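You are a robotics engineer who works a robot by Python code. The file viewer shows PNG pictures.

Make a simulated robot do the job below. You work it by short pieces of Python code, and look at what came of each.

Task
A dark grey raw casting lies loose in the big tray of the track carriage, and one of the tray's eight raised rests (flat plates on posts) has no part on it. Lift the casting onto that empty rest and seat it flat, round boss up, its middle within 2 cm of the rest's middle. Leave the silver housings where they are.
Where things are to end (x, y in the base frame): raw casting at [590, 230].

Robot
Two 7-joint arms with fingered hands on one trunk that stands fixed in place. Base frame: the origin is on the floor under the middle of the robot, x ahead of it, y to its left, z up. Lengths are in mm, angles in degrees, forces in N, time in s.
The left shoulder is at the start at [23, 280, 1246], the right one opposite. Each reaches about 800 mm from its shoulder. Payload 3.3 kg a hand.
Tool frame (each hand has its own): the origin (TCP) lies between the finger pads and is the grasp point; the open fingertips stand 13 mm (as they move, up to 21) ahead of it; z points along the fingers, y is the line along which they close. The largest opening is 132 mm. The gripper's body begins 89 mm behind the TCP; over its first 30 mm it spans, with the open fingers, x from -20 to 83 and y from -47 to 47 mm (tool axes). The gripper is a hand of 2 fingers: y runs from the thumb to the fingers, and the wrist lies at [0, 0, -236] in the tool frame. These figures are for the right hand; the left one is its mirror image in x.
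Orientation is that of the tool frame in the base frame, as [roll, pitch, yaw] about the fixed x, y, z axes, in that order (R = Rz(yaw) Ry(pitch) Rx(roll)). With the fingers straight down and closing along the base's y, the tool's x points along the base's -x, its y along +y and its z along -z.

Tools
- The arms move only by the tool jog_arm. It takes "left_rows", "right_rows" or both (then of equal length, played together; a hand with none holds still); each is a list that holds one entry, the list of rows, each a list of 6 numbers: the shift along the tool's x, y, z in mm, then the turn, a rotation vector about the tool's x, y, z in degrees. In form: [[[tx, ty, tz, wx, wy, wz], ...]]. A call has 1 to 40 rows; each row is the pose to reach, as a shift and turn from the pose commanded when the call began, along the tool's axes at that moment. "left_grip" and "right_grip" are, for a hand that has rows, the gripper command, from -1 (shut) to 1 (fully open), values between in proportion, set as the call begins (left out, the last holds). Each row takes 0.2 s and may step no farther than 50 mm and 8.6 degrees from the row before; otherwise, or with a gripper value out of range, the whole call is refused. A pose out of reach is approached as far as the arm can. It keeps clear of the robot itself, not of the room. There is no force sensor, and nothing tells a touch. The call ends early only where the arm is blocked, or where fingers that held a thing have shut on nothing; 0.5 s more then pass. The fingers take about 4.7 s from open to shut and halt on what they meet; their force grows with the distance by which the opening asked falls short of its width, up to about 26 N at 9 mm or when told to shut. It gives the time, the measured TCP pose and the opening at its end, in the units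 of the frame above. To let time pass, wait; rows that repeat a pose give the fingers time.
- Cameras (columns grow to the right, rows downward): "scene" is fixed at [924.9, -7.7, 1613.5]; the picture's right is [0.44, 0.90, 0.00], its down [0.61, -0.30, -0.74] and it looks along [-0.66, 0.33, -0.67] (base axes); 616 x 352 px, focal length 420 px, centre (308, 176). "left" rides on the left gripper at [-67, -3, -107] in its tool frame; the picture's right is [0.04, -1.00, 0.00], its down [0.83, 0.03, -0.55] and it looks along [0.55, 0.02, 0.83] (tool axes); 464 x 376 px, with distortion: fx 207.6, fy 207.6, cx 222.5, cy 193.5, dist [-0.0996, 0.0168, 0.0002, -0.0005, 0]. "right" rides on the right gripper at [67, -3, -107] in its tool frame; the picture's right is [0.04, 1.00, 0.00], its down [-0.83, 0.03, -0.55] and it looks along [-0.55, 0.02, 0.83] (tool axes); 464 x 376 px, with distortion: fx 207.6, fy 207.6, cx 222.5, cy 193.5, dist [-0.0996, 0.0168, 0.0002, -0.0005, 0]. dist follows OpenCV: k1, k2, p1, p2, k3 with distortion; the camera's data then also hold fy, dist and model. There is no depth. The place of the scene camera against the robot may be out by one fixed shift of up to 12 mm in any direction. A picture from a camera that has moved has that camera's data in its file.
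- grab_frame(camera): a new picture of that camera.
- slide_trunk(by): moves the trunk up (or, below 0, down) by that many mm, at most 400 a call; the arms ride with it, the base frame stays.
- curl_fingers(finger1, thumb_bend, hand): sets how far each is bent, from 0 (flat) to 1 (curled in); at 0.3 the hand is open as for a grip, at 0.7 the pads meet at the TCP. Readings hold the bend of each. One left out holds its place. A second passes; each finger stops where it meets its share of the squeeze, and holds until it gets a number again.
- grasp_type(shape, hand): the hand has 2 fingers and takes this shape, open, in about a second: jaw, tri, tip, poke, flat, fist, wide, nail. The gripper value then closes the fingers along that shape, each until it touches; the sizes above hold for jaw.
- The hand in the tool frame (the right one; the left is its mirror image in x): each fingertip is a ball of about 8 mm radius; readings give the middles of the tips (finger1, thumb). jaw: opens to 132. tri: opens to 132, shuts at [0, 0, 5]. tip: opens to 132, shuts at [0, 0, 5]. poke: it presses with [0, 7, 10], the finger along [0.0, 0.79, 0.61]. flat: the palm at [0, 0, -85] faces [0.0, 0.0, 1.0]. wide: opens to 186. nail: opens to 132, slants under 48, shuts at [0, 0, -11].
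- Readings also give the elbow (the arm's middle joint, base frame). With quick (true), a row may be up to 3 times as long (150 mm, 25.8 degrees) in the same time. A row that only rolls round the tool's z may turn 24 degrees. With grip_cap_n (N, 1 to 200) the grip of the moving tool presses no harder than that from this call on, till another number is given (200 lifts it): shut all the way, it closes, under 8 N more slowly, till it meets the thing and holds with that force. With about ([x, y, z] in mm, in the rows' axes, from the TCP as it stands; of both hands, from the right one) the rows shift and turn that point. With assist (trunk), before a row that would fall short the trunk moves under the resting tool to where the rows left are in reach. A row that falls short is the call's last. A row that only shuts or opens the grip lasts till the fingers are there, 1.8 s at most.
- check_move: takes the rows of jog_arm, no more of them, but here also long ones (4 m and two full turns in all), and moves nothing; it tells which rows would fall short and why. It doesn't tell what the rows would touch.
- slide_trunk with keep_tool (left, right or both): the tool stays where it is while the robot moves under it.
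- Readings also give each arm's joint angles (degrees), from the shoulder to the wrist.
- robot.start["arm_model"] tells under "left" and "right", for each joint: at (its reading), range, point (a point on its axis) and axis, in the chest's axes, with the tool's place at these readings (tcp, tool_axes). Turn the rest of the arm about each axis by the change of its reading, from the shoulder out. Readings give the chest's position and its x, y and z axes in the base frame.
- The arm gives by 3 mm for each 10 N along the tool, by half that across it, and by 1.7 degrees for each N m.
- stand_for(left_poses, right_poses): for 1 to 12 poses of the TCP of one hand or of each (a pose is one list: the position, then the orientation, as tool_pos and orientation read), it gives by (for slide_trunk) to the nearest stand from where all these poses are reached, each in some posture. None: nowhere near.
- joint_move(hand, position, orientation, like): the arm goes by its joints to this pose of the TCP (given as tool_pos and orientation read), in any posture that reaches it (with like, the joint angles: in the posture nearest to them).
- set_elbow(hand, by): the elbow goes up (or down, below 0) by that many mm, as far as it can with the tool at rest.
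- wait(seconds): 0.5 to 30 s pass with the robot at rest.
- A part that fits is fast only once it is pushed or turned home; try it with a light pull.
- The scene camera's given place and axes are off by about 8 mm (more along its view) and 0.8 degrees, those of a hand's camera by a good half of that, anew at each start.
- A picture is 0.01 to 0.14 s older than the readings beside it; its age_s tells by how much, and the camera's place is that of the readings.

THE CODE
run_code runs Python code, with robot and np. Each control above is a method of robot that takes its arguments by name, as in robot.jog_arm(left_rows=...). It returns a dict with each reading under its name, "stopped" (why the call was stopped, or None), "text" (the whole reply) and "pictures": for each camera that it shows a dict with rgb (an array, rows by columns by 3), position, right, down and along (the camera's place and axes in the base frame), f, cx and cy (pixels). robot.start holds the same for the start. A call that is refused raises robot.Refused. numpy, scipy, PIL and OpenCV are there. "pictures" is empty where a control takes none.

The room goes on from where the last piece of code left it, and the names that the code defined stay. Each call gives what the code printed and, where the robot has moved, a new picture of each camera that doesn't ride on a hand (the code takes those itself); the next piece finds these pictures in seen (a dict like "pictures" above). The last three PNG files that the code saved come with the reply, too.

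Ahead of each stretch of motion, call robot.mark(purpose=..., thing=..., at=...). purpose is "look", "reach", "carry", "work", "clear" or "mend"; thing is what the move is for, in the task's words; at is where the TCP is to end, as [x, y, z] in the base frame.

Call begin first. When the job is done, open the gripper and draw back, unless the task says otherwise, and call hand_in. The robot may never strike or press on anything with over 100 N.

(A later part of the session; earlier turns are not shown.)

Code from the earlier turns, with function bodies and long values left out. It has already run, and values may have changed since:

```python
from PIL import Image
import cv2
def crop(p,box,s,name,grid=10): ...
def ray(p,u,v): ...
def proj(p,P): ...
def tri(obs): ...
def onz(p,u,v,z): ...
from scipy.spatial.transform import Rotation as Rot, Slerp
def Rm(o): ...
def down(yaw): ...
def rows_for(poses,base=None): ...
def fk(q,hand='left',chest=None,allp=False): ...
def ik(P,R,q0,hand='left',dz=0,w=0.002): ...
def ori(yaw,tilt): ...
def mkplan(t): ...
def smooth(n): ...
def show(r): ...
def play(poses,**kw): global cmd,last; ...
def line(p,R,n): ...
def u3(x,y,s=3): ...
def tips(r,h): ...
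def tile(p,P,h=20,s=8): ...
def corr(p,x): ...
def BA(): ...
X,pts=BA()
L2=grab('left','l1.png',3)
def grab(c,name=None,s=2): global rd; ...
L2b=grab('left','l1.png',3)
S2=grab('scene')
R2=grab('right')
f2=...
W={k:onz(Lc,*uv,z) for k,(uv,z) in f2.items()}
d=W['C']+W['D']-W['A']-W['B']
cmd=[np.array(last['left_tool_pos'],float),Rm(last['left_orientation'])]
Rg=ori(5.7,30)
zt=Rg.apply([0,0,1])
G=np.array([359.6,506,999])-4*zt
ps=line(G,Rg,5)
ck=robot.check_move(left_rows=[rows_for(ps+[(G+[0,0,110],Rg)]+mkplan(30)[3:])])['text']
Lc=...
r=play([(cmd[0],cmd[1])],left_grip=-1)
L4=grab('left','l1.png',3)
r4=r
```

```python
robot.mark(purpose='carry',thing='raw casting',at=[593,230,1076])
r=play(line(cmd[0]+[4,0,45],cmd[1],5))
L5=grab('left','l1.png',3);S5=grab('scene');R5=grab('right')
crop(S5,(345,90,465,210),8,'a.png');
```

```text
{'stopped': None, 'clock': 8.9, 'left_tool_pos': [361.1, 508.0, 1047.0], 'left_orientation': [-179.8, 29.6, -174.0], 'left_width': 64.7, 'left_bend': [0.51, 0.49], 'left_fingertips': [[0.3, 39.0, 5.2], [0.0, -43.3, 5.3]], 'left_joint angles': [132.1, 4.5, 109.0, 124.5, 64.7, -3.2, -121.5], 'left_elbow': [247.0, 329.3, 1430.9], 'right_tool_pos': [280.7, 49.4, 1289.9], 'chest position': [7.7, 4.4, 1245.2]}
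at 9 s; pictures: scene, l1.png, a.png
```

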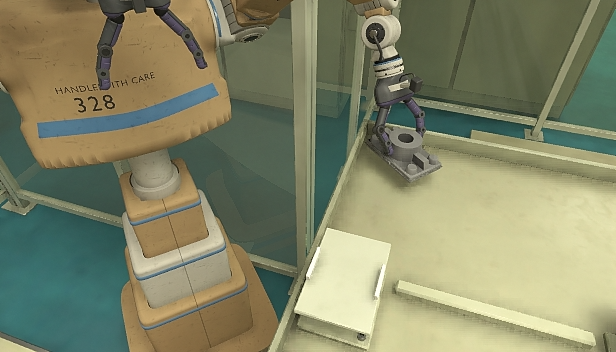

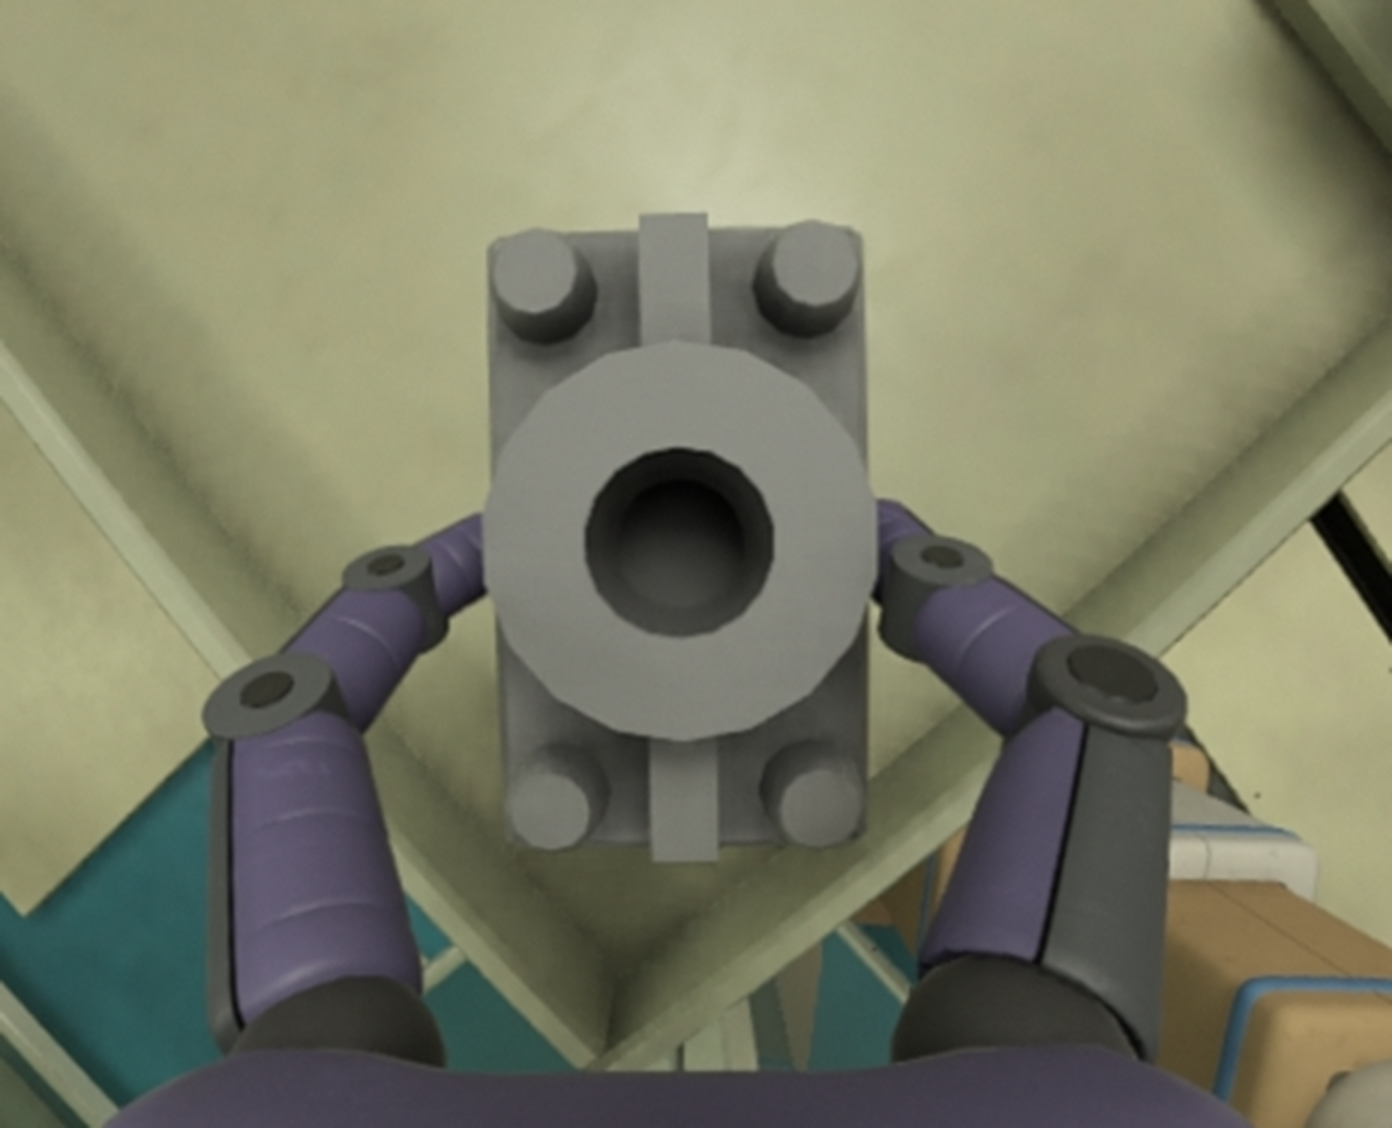

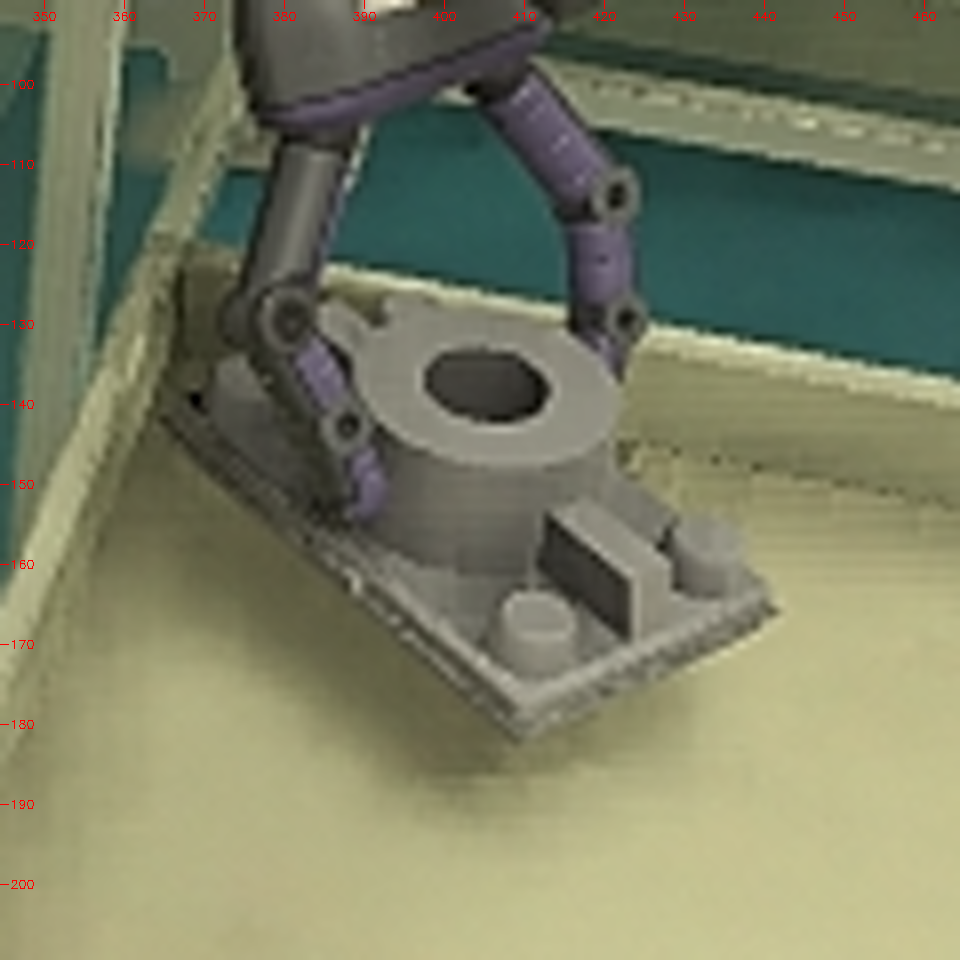

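```python
cmd=[np.array(last['left_tool_pos'],float),Rm(last['left_orientation'])]
Rp=Rot.from_euler('z',-50.5,degrees=True)*Rm(r4['left_orientation'])
Pp=np.array([593.5,230.3,1076]);H=Pp+[0,0,28]
def bez(cp,n):
    from math import comb
    cp=np.array(cp,float);m=len(cp)-1;t=np.linspace(0,1,500)
    B=sum(comb(m,i)*np.outer(t**i*(1-t)**(m-i),cp[i]) for i in range(m+1))
    s=np.r_[0,np.cumsum(np.linalg.norm(np.diff(B,axis=0),axis=1))];s/=s[-1]
    ss=smooth(n);return np.array([np.interp(ss,s,B[:,k]) for k in range(3)]).T,ss
B,ss=bez([cmd[0],cmd[0]+[15,-10,110],H+[-50,50,35],H],18)
sl=Slerp([0,1],Rot.concatenate([cmd[1],Rp]))
ps=[(b,sl(np.clip((s-.08)/.88,0,1))) for b,s in zip(B,ss)];print(B.round())
ck=robot.check_move(left_rows=[rows_for(ps+[(Pp,Rp)])])['text'];print(ck)
if 'every row is in reach' in ck:
    robot.mark(purpose='carry',thing='raw casting',at=[593.5,230.3,1076])
    r=play(ps);r6=r
    L6=grab('left','l1.png',3);S6=grab('scene');R6=grab('right')
    crop(S6,(280,195,410,352),7,'a.png');crop(R6,(235,190,345,310),8,'b.png')
```

```text
[[ 362.  508. 1050.]
 [ 364.  506. 1060.]
 [ 369.  500. 1074.]
 [ 378.  490. 1089.]
 [ 391.  474. 1103.]
 [ 408.  454. 1114.]
 [ 426.  431. 1122.]
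 [ 447.  406. 1127.]
 [ 467.  380. 1130.]
 [ 488.  355. 1131.]
 [ 508.  330. 1130.]
 [ 528.  306. 1127.]
 [ 546.  285. 1124.]
 [ 561.  266. 1119.]
 [ 575.  251. 1114.]
 [ 585.  239. 1109.]
 [ 591.  233. 1106.]
 [ 594.  230. 1104.]]
every row is in reach
left fingertips at the last pose, as now bent (base frame): [[622.0, 256.0, 1072.0], [564.0, 198.0, 1072.0]]
{'stopped': None, 'clock': 13.4, 'left_tool_pos': [593.1, 230.2, 1104.4], 'left_orientation': [180.0, 29.9, 135.6], 'left_width': 64.7, 'left_bend': [0.52, 0.49], 'left_fingertips': [[0.3, 39.0, 5.2], [0.0, -43.3, 5.3]], 'left_joint angles': [122.1, -6.4, 138.6, 55.9, 70.0, 20.0, -89.4], 'left_elbow': [281.7, 266.2, 1378.0], 'right_tool_pos': [280.8, 48.9, 1289.7], 'chest position': [8.9, 1.9, 1244.3]}
at 13 s; pictures: scene, l1.png, a.png, b.png
```

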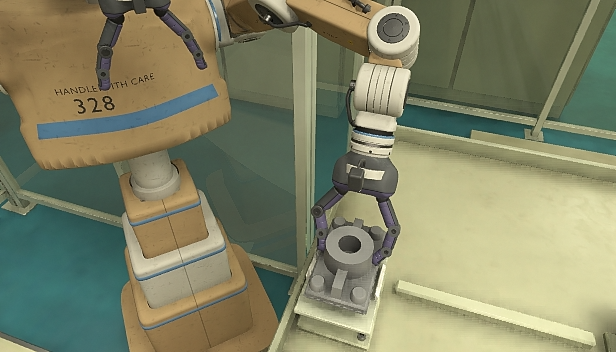

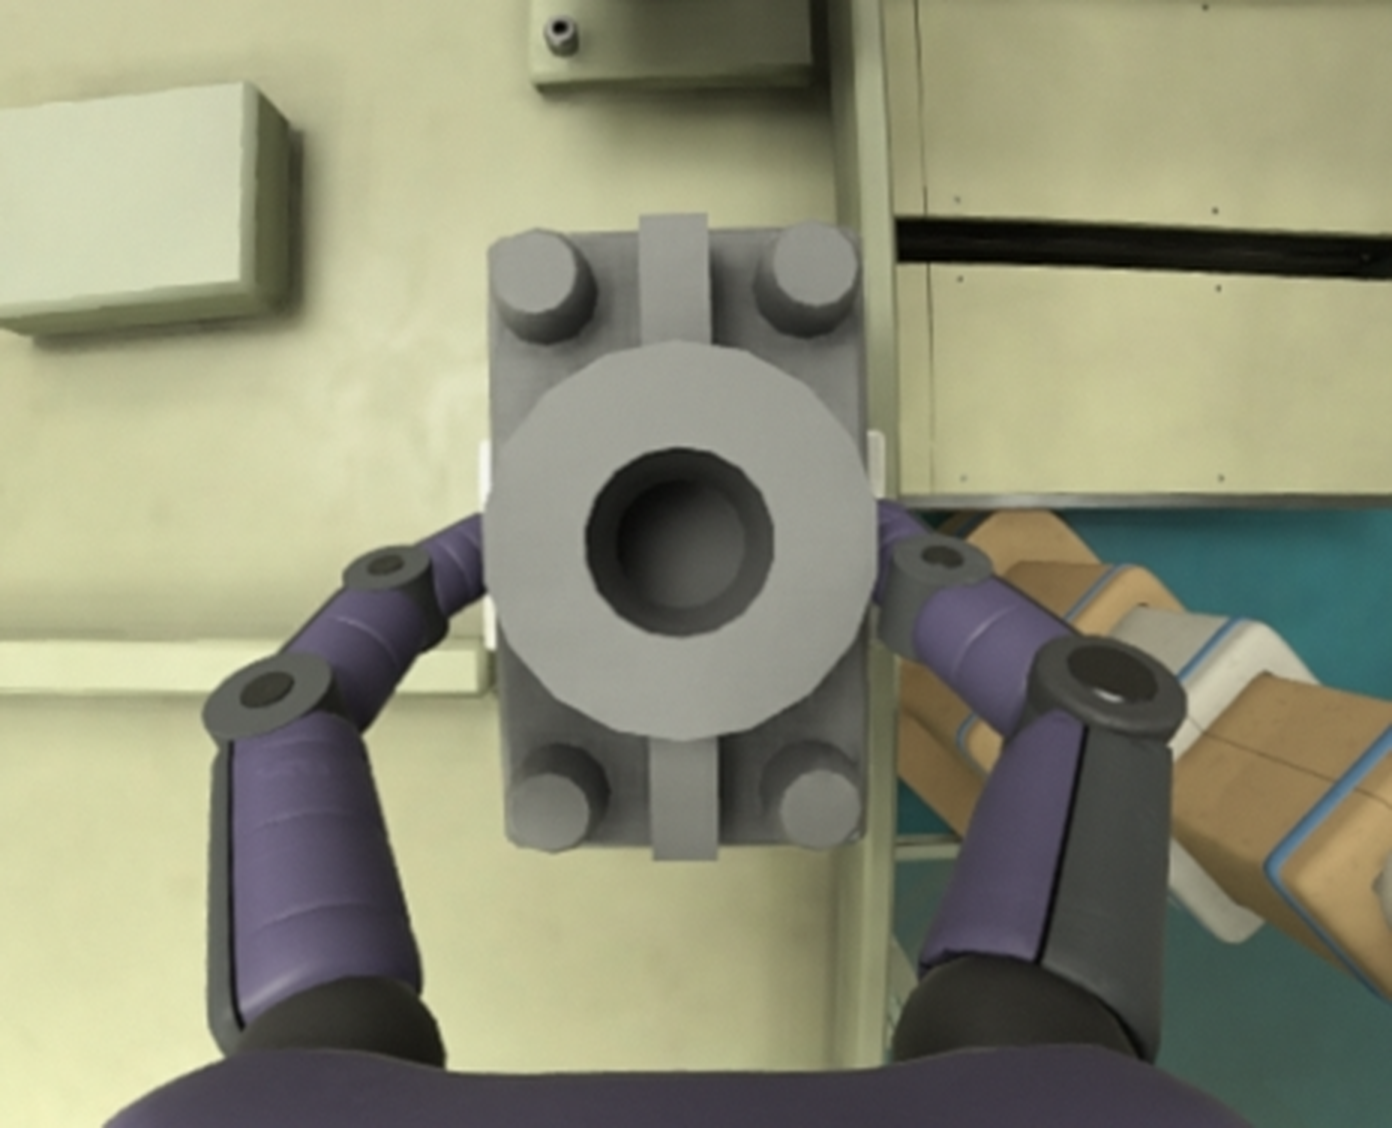

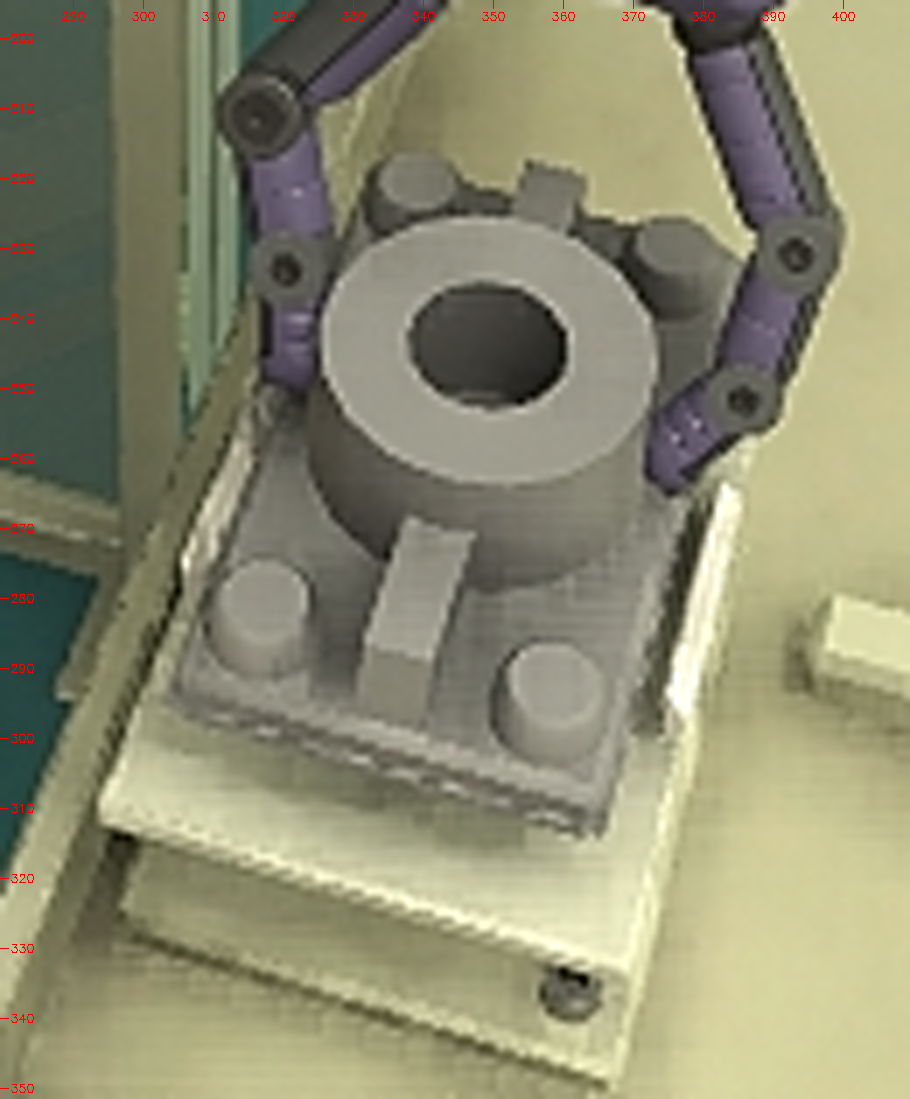

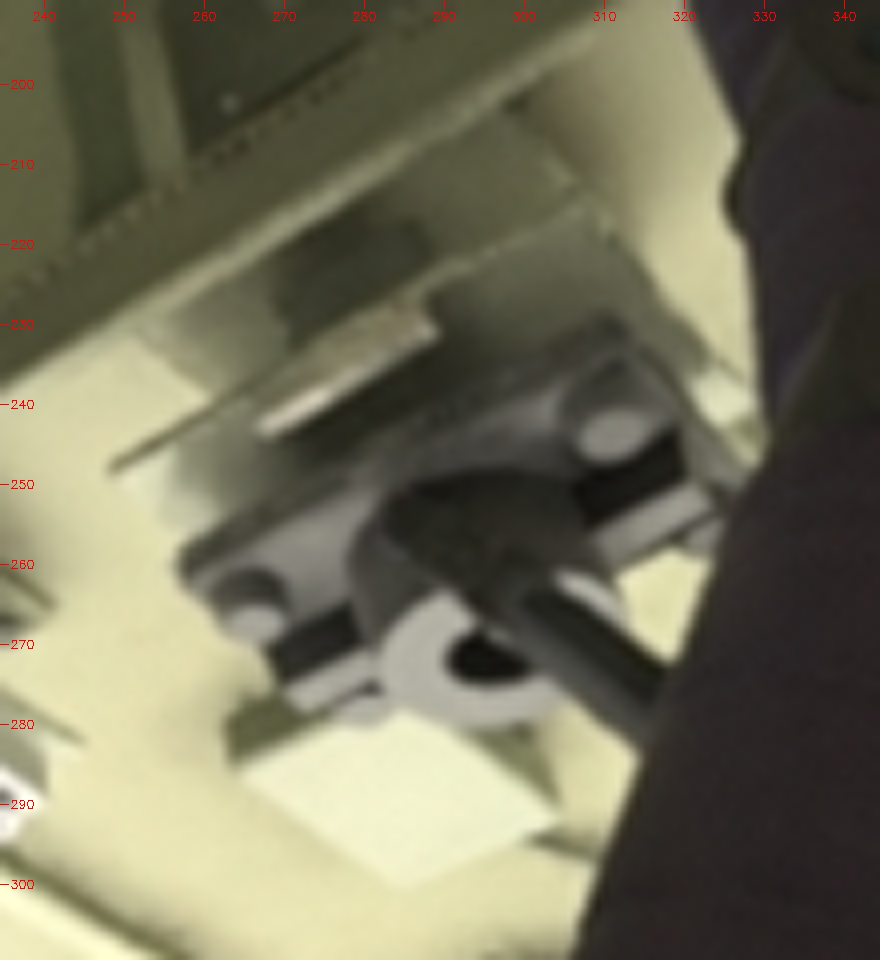

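```python
Lc=corr(L6,X);Sc=corr(S6,X);Rc=corr(R6,X)
a=onz(Lc,*u3(479,441),1053);b_=onz(Lc,*u3(884,431),1053);c_=onz(Lc,*u3(485,649),1053)
print(a,b_,c_,np.linalg.norm(a-b_),np.linalg.norm(a-c_),(b_+c_)/2,np.degrees(np.arctan2(*(a-b_)[1::-1])))
print('hole',tri([(Lc,*u3(680,541.5)),(Sc,349.3,243.8),(Rc,296,271.7)]))
print('A',tri([(Lc,*u3(820,805)),(Sc,339,220.2),(Rc,311.3,243.7)]))
print('B',tri([(Lc,*u3(550,811)),(Sc,375.6,229.8)]))
print('C',tri([(Lc,*u3(814,265)),(Sc,317.3,279.7),(Rc,266.5,267.2)]))
print('D',tri([(Lc,*u3(535,272)),(Sc,359,291.8),(Rc,279.6,278.2)]))
```

```text
[ 654.4  246.1 1053. ] [ 573.6  165.1 1053. ] [ 612.6  288.6 1053. ] 114.4099646009909 59.61115667389787 [ 593.1   226.85 1053.  ] 45.07082292995284
hole (array([ 594.3,  226.5, 1118. ]), [np.float64(1.0), np.float64(1.4), np.float64(2.0)])
A (array([ 529.9,  248.1, 1094.6]), [np.float64(0.3), np.float64(0.4), np.float64(0.2)])
B (array([ 572.4,  291.4, 1093.6]), [np.float64(0.2), np.float64(0.2)])
C (array([ 613.5,  165. , 1093.3]), [np.float64(1.2), np.float64(0.6), np.float64(0.9)])
D (array([ 656.9,  207. , 1092.7]), [np.float64(0.6), np.float64(1.7), np.float64(1.3)])
at 13 s; pictures: none, as the robot has not moved
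```

```python
cmd=[np.array(last['left_tool_pos'],float),Rm(last['left_orientation'])]
r=play(line(cmd[0]+[0,-0.5,-27.5],cmd[1],6))
L7=grab('left','l1.png',3);S7=grab('scene');R7=grab('right')
crop(S7,(280,195,410,352),7,'a.png');crop(R7,(235,190,345,310),8,'b.png');
```

```text
{'stopped': None, 'clock': 14.8, 'left_tool_pos': [592.4, 230.1, 1079.7], 'left_orientation': [180.0, 30.0, 135.4], 'left_width': 64.6, 'left_bend': [0.52, 0.49], 'left_fingertips': [[0.3, 39.0, 5.2], [0.0, -43.3, 5.3]], 'left_joint angles': [119.8, -7.9, 137.3, 58.8, 68.7, 16.1, -91.8], 'left_elbow': [291.2, 260.2, 1370.9], 'right_tool_pos': [280.0, 48.2, 1288.5], 'chest position': [8.4, 1.7, 1244.1]}
at 15 s; pictures: scene, l1.png, a.png, b.png
```

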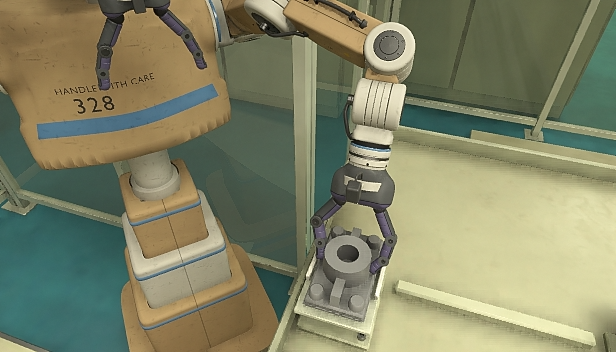

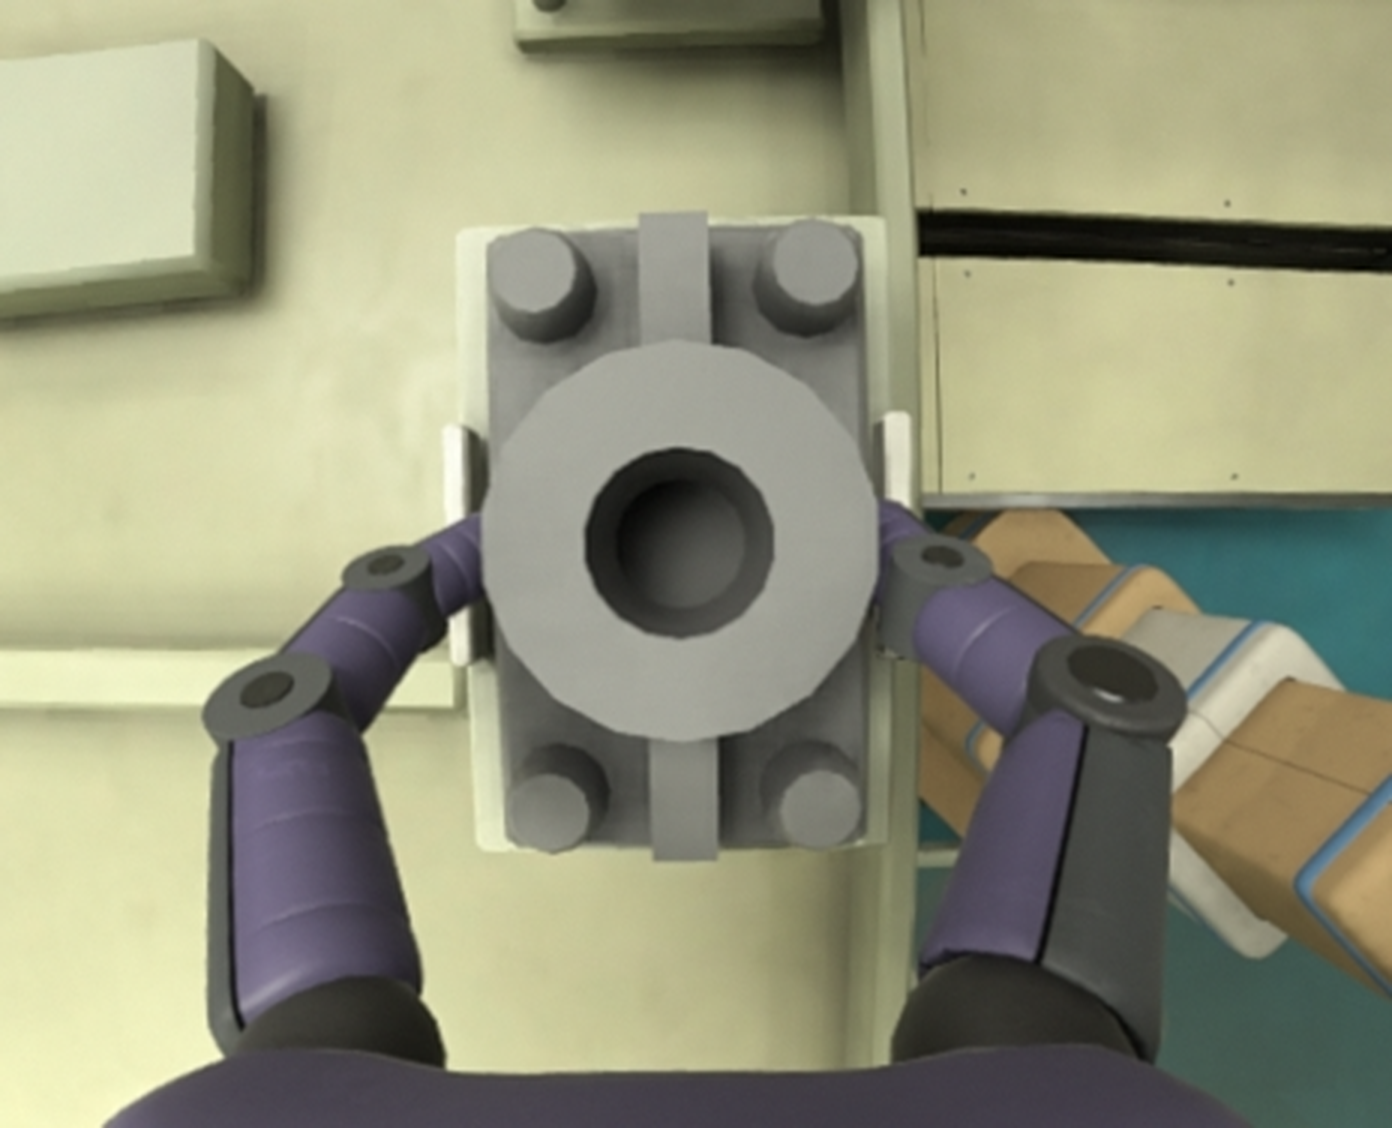

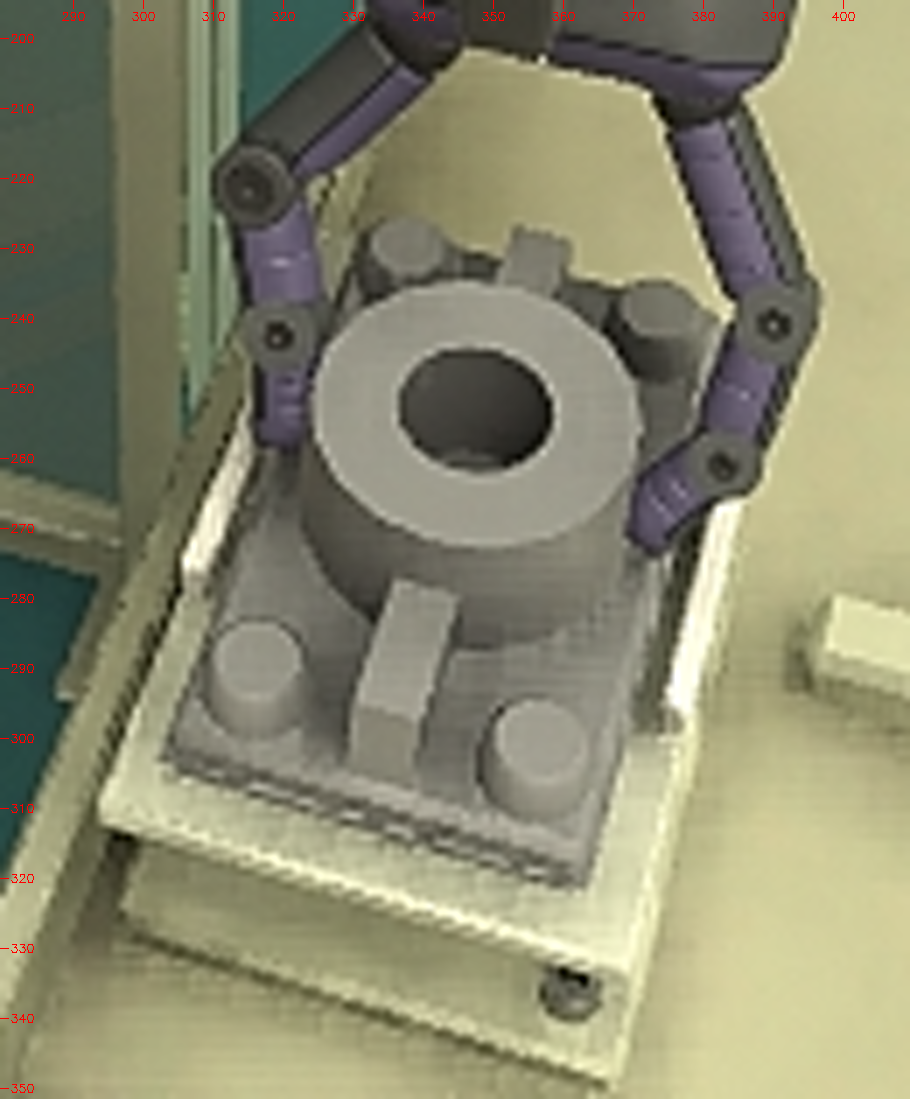

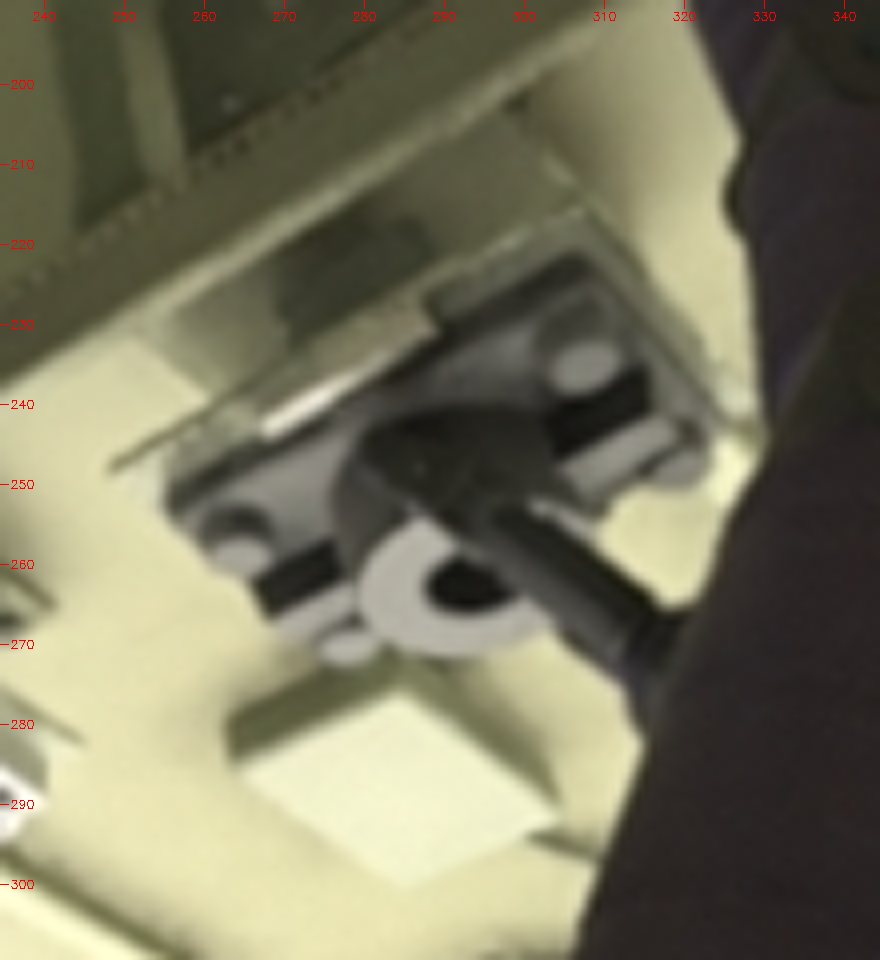

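```python
def holefit(p):
    g=cv2.resize(p['rgb'].mean(2).astype(np.float32),None,fx=6,fy=6,interpolation=cv2.INTER_CUBIC)
    from scipy.ndimage import map_coordinates,gaussian_filter1d
    c=np.array([1360,1083.]);P=[]
    for t in np.linspace(0,2*np.pi,180,endpoint=False):
        rr=np.arange(165,215,.25);d=np.array([np.cos(t),np.sin(t)]);xy=c+rr[:,None]*d
        v=gaussian_filter1d(map_coordinates(g,[xy[:,1],xy[:,0]],order=1),8,order=1);P.append(xy[v.argmax()])
    e=cv2.fitEllipse(np.array(P,np.float32));return np.round(e[0],1),round(np.mean(e[1]),2)
for n,p in[('on tray',L4),('hang',L5),('hang',L6),('now',L7)]:print(n,holefit(p))
```

```text
on tray (array([1358.1, 1086.6]), np.float64(381.12))
hang (array([1358.4, 1085. ]), np.float64(378.91))
hang (array([1358.9, 1084.4]), np.float64(378.83))
now (array([1358.4, 1085.6]), np.float64(380.35))
at 15 s; pictures: none, as the robot has not moved
```

```python
zt=cmd[1].apply([0,0,1]);E=cmd[0]-125*zt
robot.mark(purpose='clear',thing='raw casting',at=[float(v) for v in E.round(1)])
r=play([(cmd[0],cmd[1])],left_grip=0.45)
ps=line(E,cmd[1],7)
ck=robot.check_move(left_rows=[rows_for(ps)])['text'];print(ck)
if r['left_width']>85 and 'every row is in reach' in ck:
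    r=play(ps,left_grip=1)
L8=grab('left','l1.png',3);S8=grab('scene');R8=grab('right','b.png',2)
crop(S8,(280,195,410,352),7,'a.png');
```

```text
{'stopped': None, 'clock': 16.1, 'left_tool_pos': [592.0, 229.8, 1076.6], 'left_orientation': [-179.9, 29.9, 135.4], 'left_width': 97.4, 'left_bend': [0.41, 0.41], 'left_fingertips': [[0.1, 57.6, 5.4], [-0.5, -56.7, 5.5]], 'left_joint angles': [119.4, -7.8, 137.4, 58.3, 68.5, 16.1, -91.7], 'left_elbow': [287.4, 260.3, 1364.0], 'right_tool_pos': [280.3, 48.2, 1288.2], 'chest position': [8.7, 1.3, 1244.7]}
every row is in reach
left fingertips at the last pose, as now bent (base frame): [[590.0, 312.0, 1181.0], [510.0, 231.0, 1181.0]]
{'stopped': None, 'clock': 18.5, 'left_tool_pos': [546.9, 271.6, 1185.1], 'left_orientation': [-179.9, 29.7, 135.6], 'left_width': 131.5, 'left_bend': [0.3, 0.3], 'left_fingertips': [[0.6, 73.6, 5.1], [-0.5, -74.5, 5.3]], 'left_joint angles': [134.2, -3.3, 134.7, 63.1, 78.8, 26.3, -91.7], 'left_elbow': [250.8, 284.7, 1430.9], 'right_tool_pos': [280.2, 48.3, 1288.3], 'chest position': [8.3, 1.5, 1244.9]}
at 19 s; pictures: scene, l1.png, b.png, a.png
```

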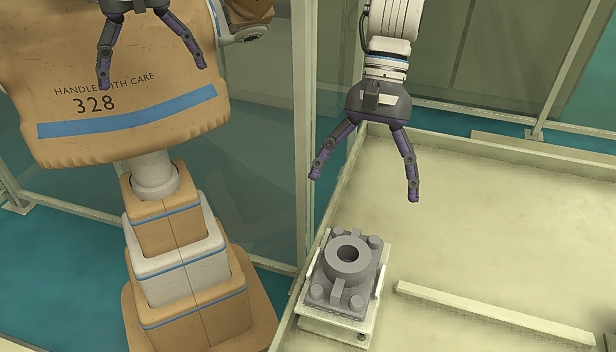

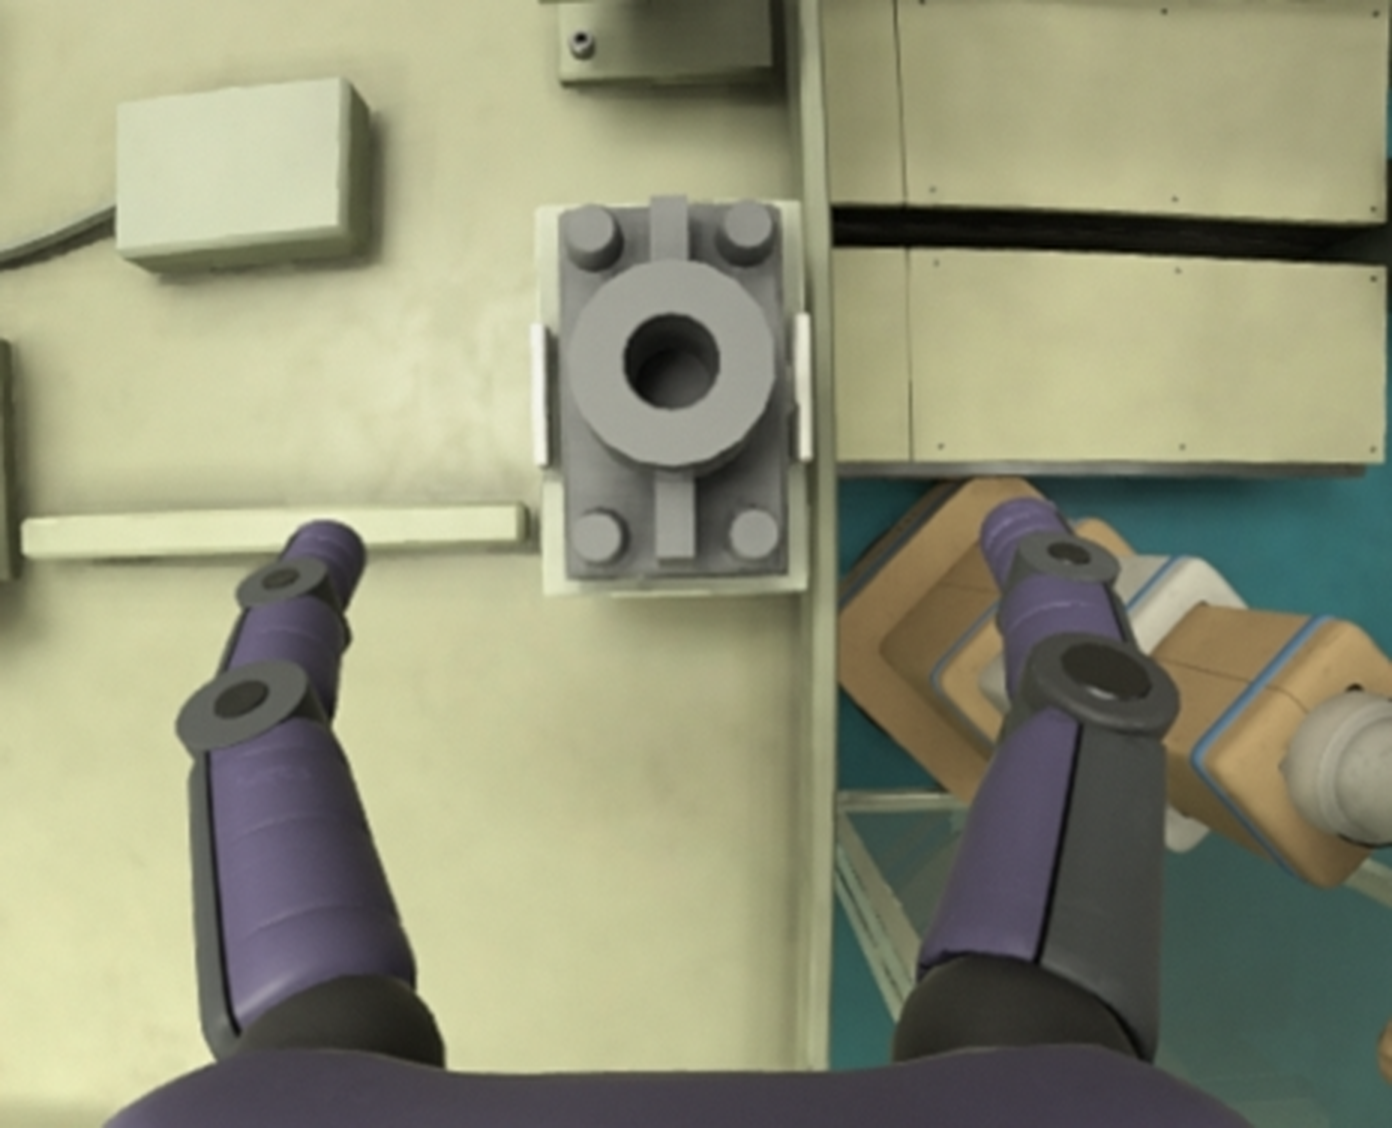

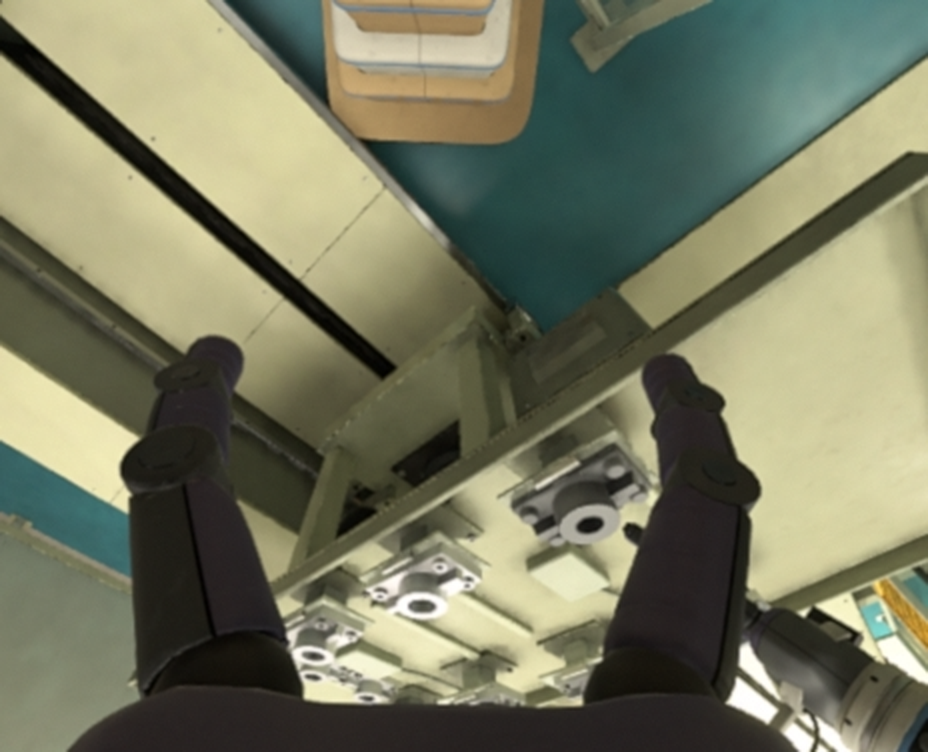

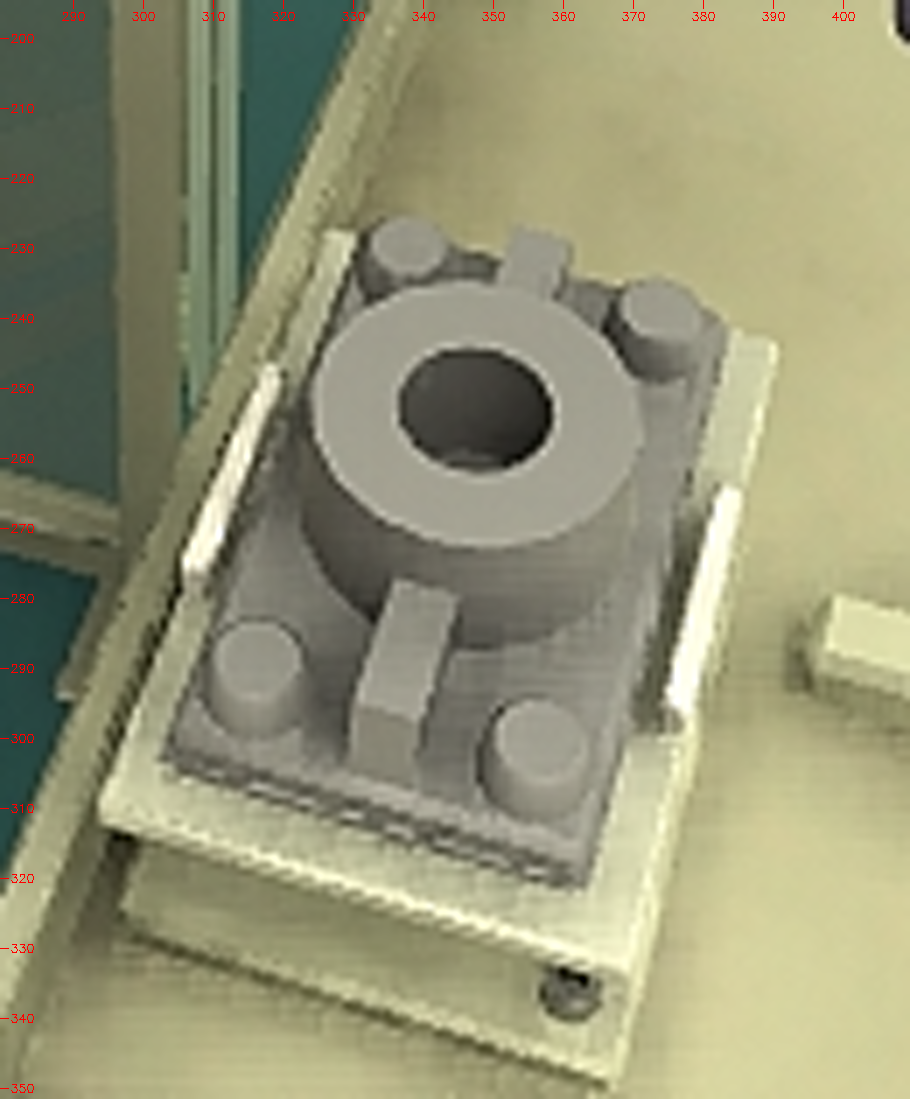

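```python
Lc=corr(L8,X);Sc=corr(S8,X)
st4=[tri([(Lc,*u3(*a)),(Sc,*b)])[0] for a,b in[((755,534),(337.8,229.5)),((599,537),(373.7,238.7)),((748,224),(316.3,288)),((592,229),(356.7,300))]]
print(np.array(st4),np.mean(st4,0))
print(np.mean([onz(Lc,*u3(*a),1041.5) for a in[(535,205),(800,200),(807,590),(544,595)]],0))
```

```text
[[ 528.7  248.7 1070.3]
 [ 571.3  291.2 1070.3]
 [ 612.5  165.3 1070.7]
 [ 655.   207.8 1070.3]] [ 591.875  228.25  1070.4  ]
[ 593.45  228.85 1041.5 ]
at 19 s; pictures: none, as the robot has not moved
```

Request:
hand_in()

```text
Handed in.
```

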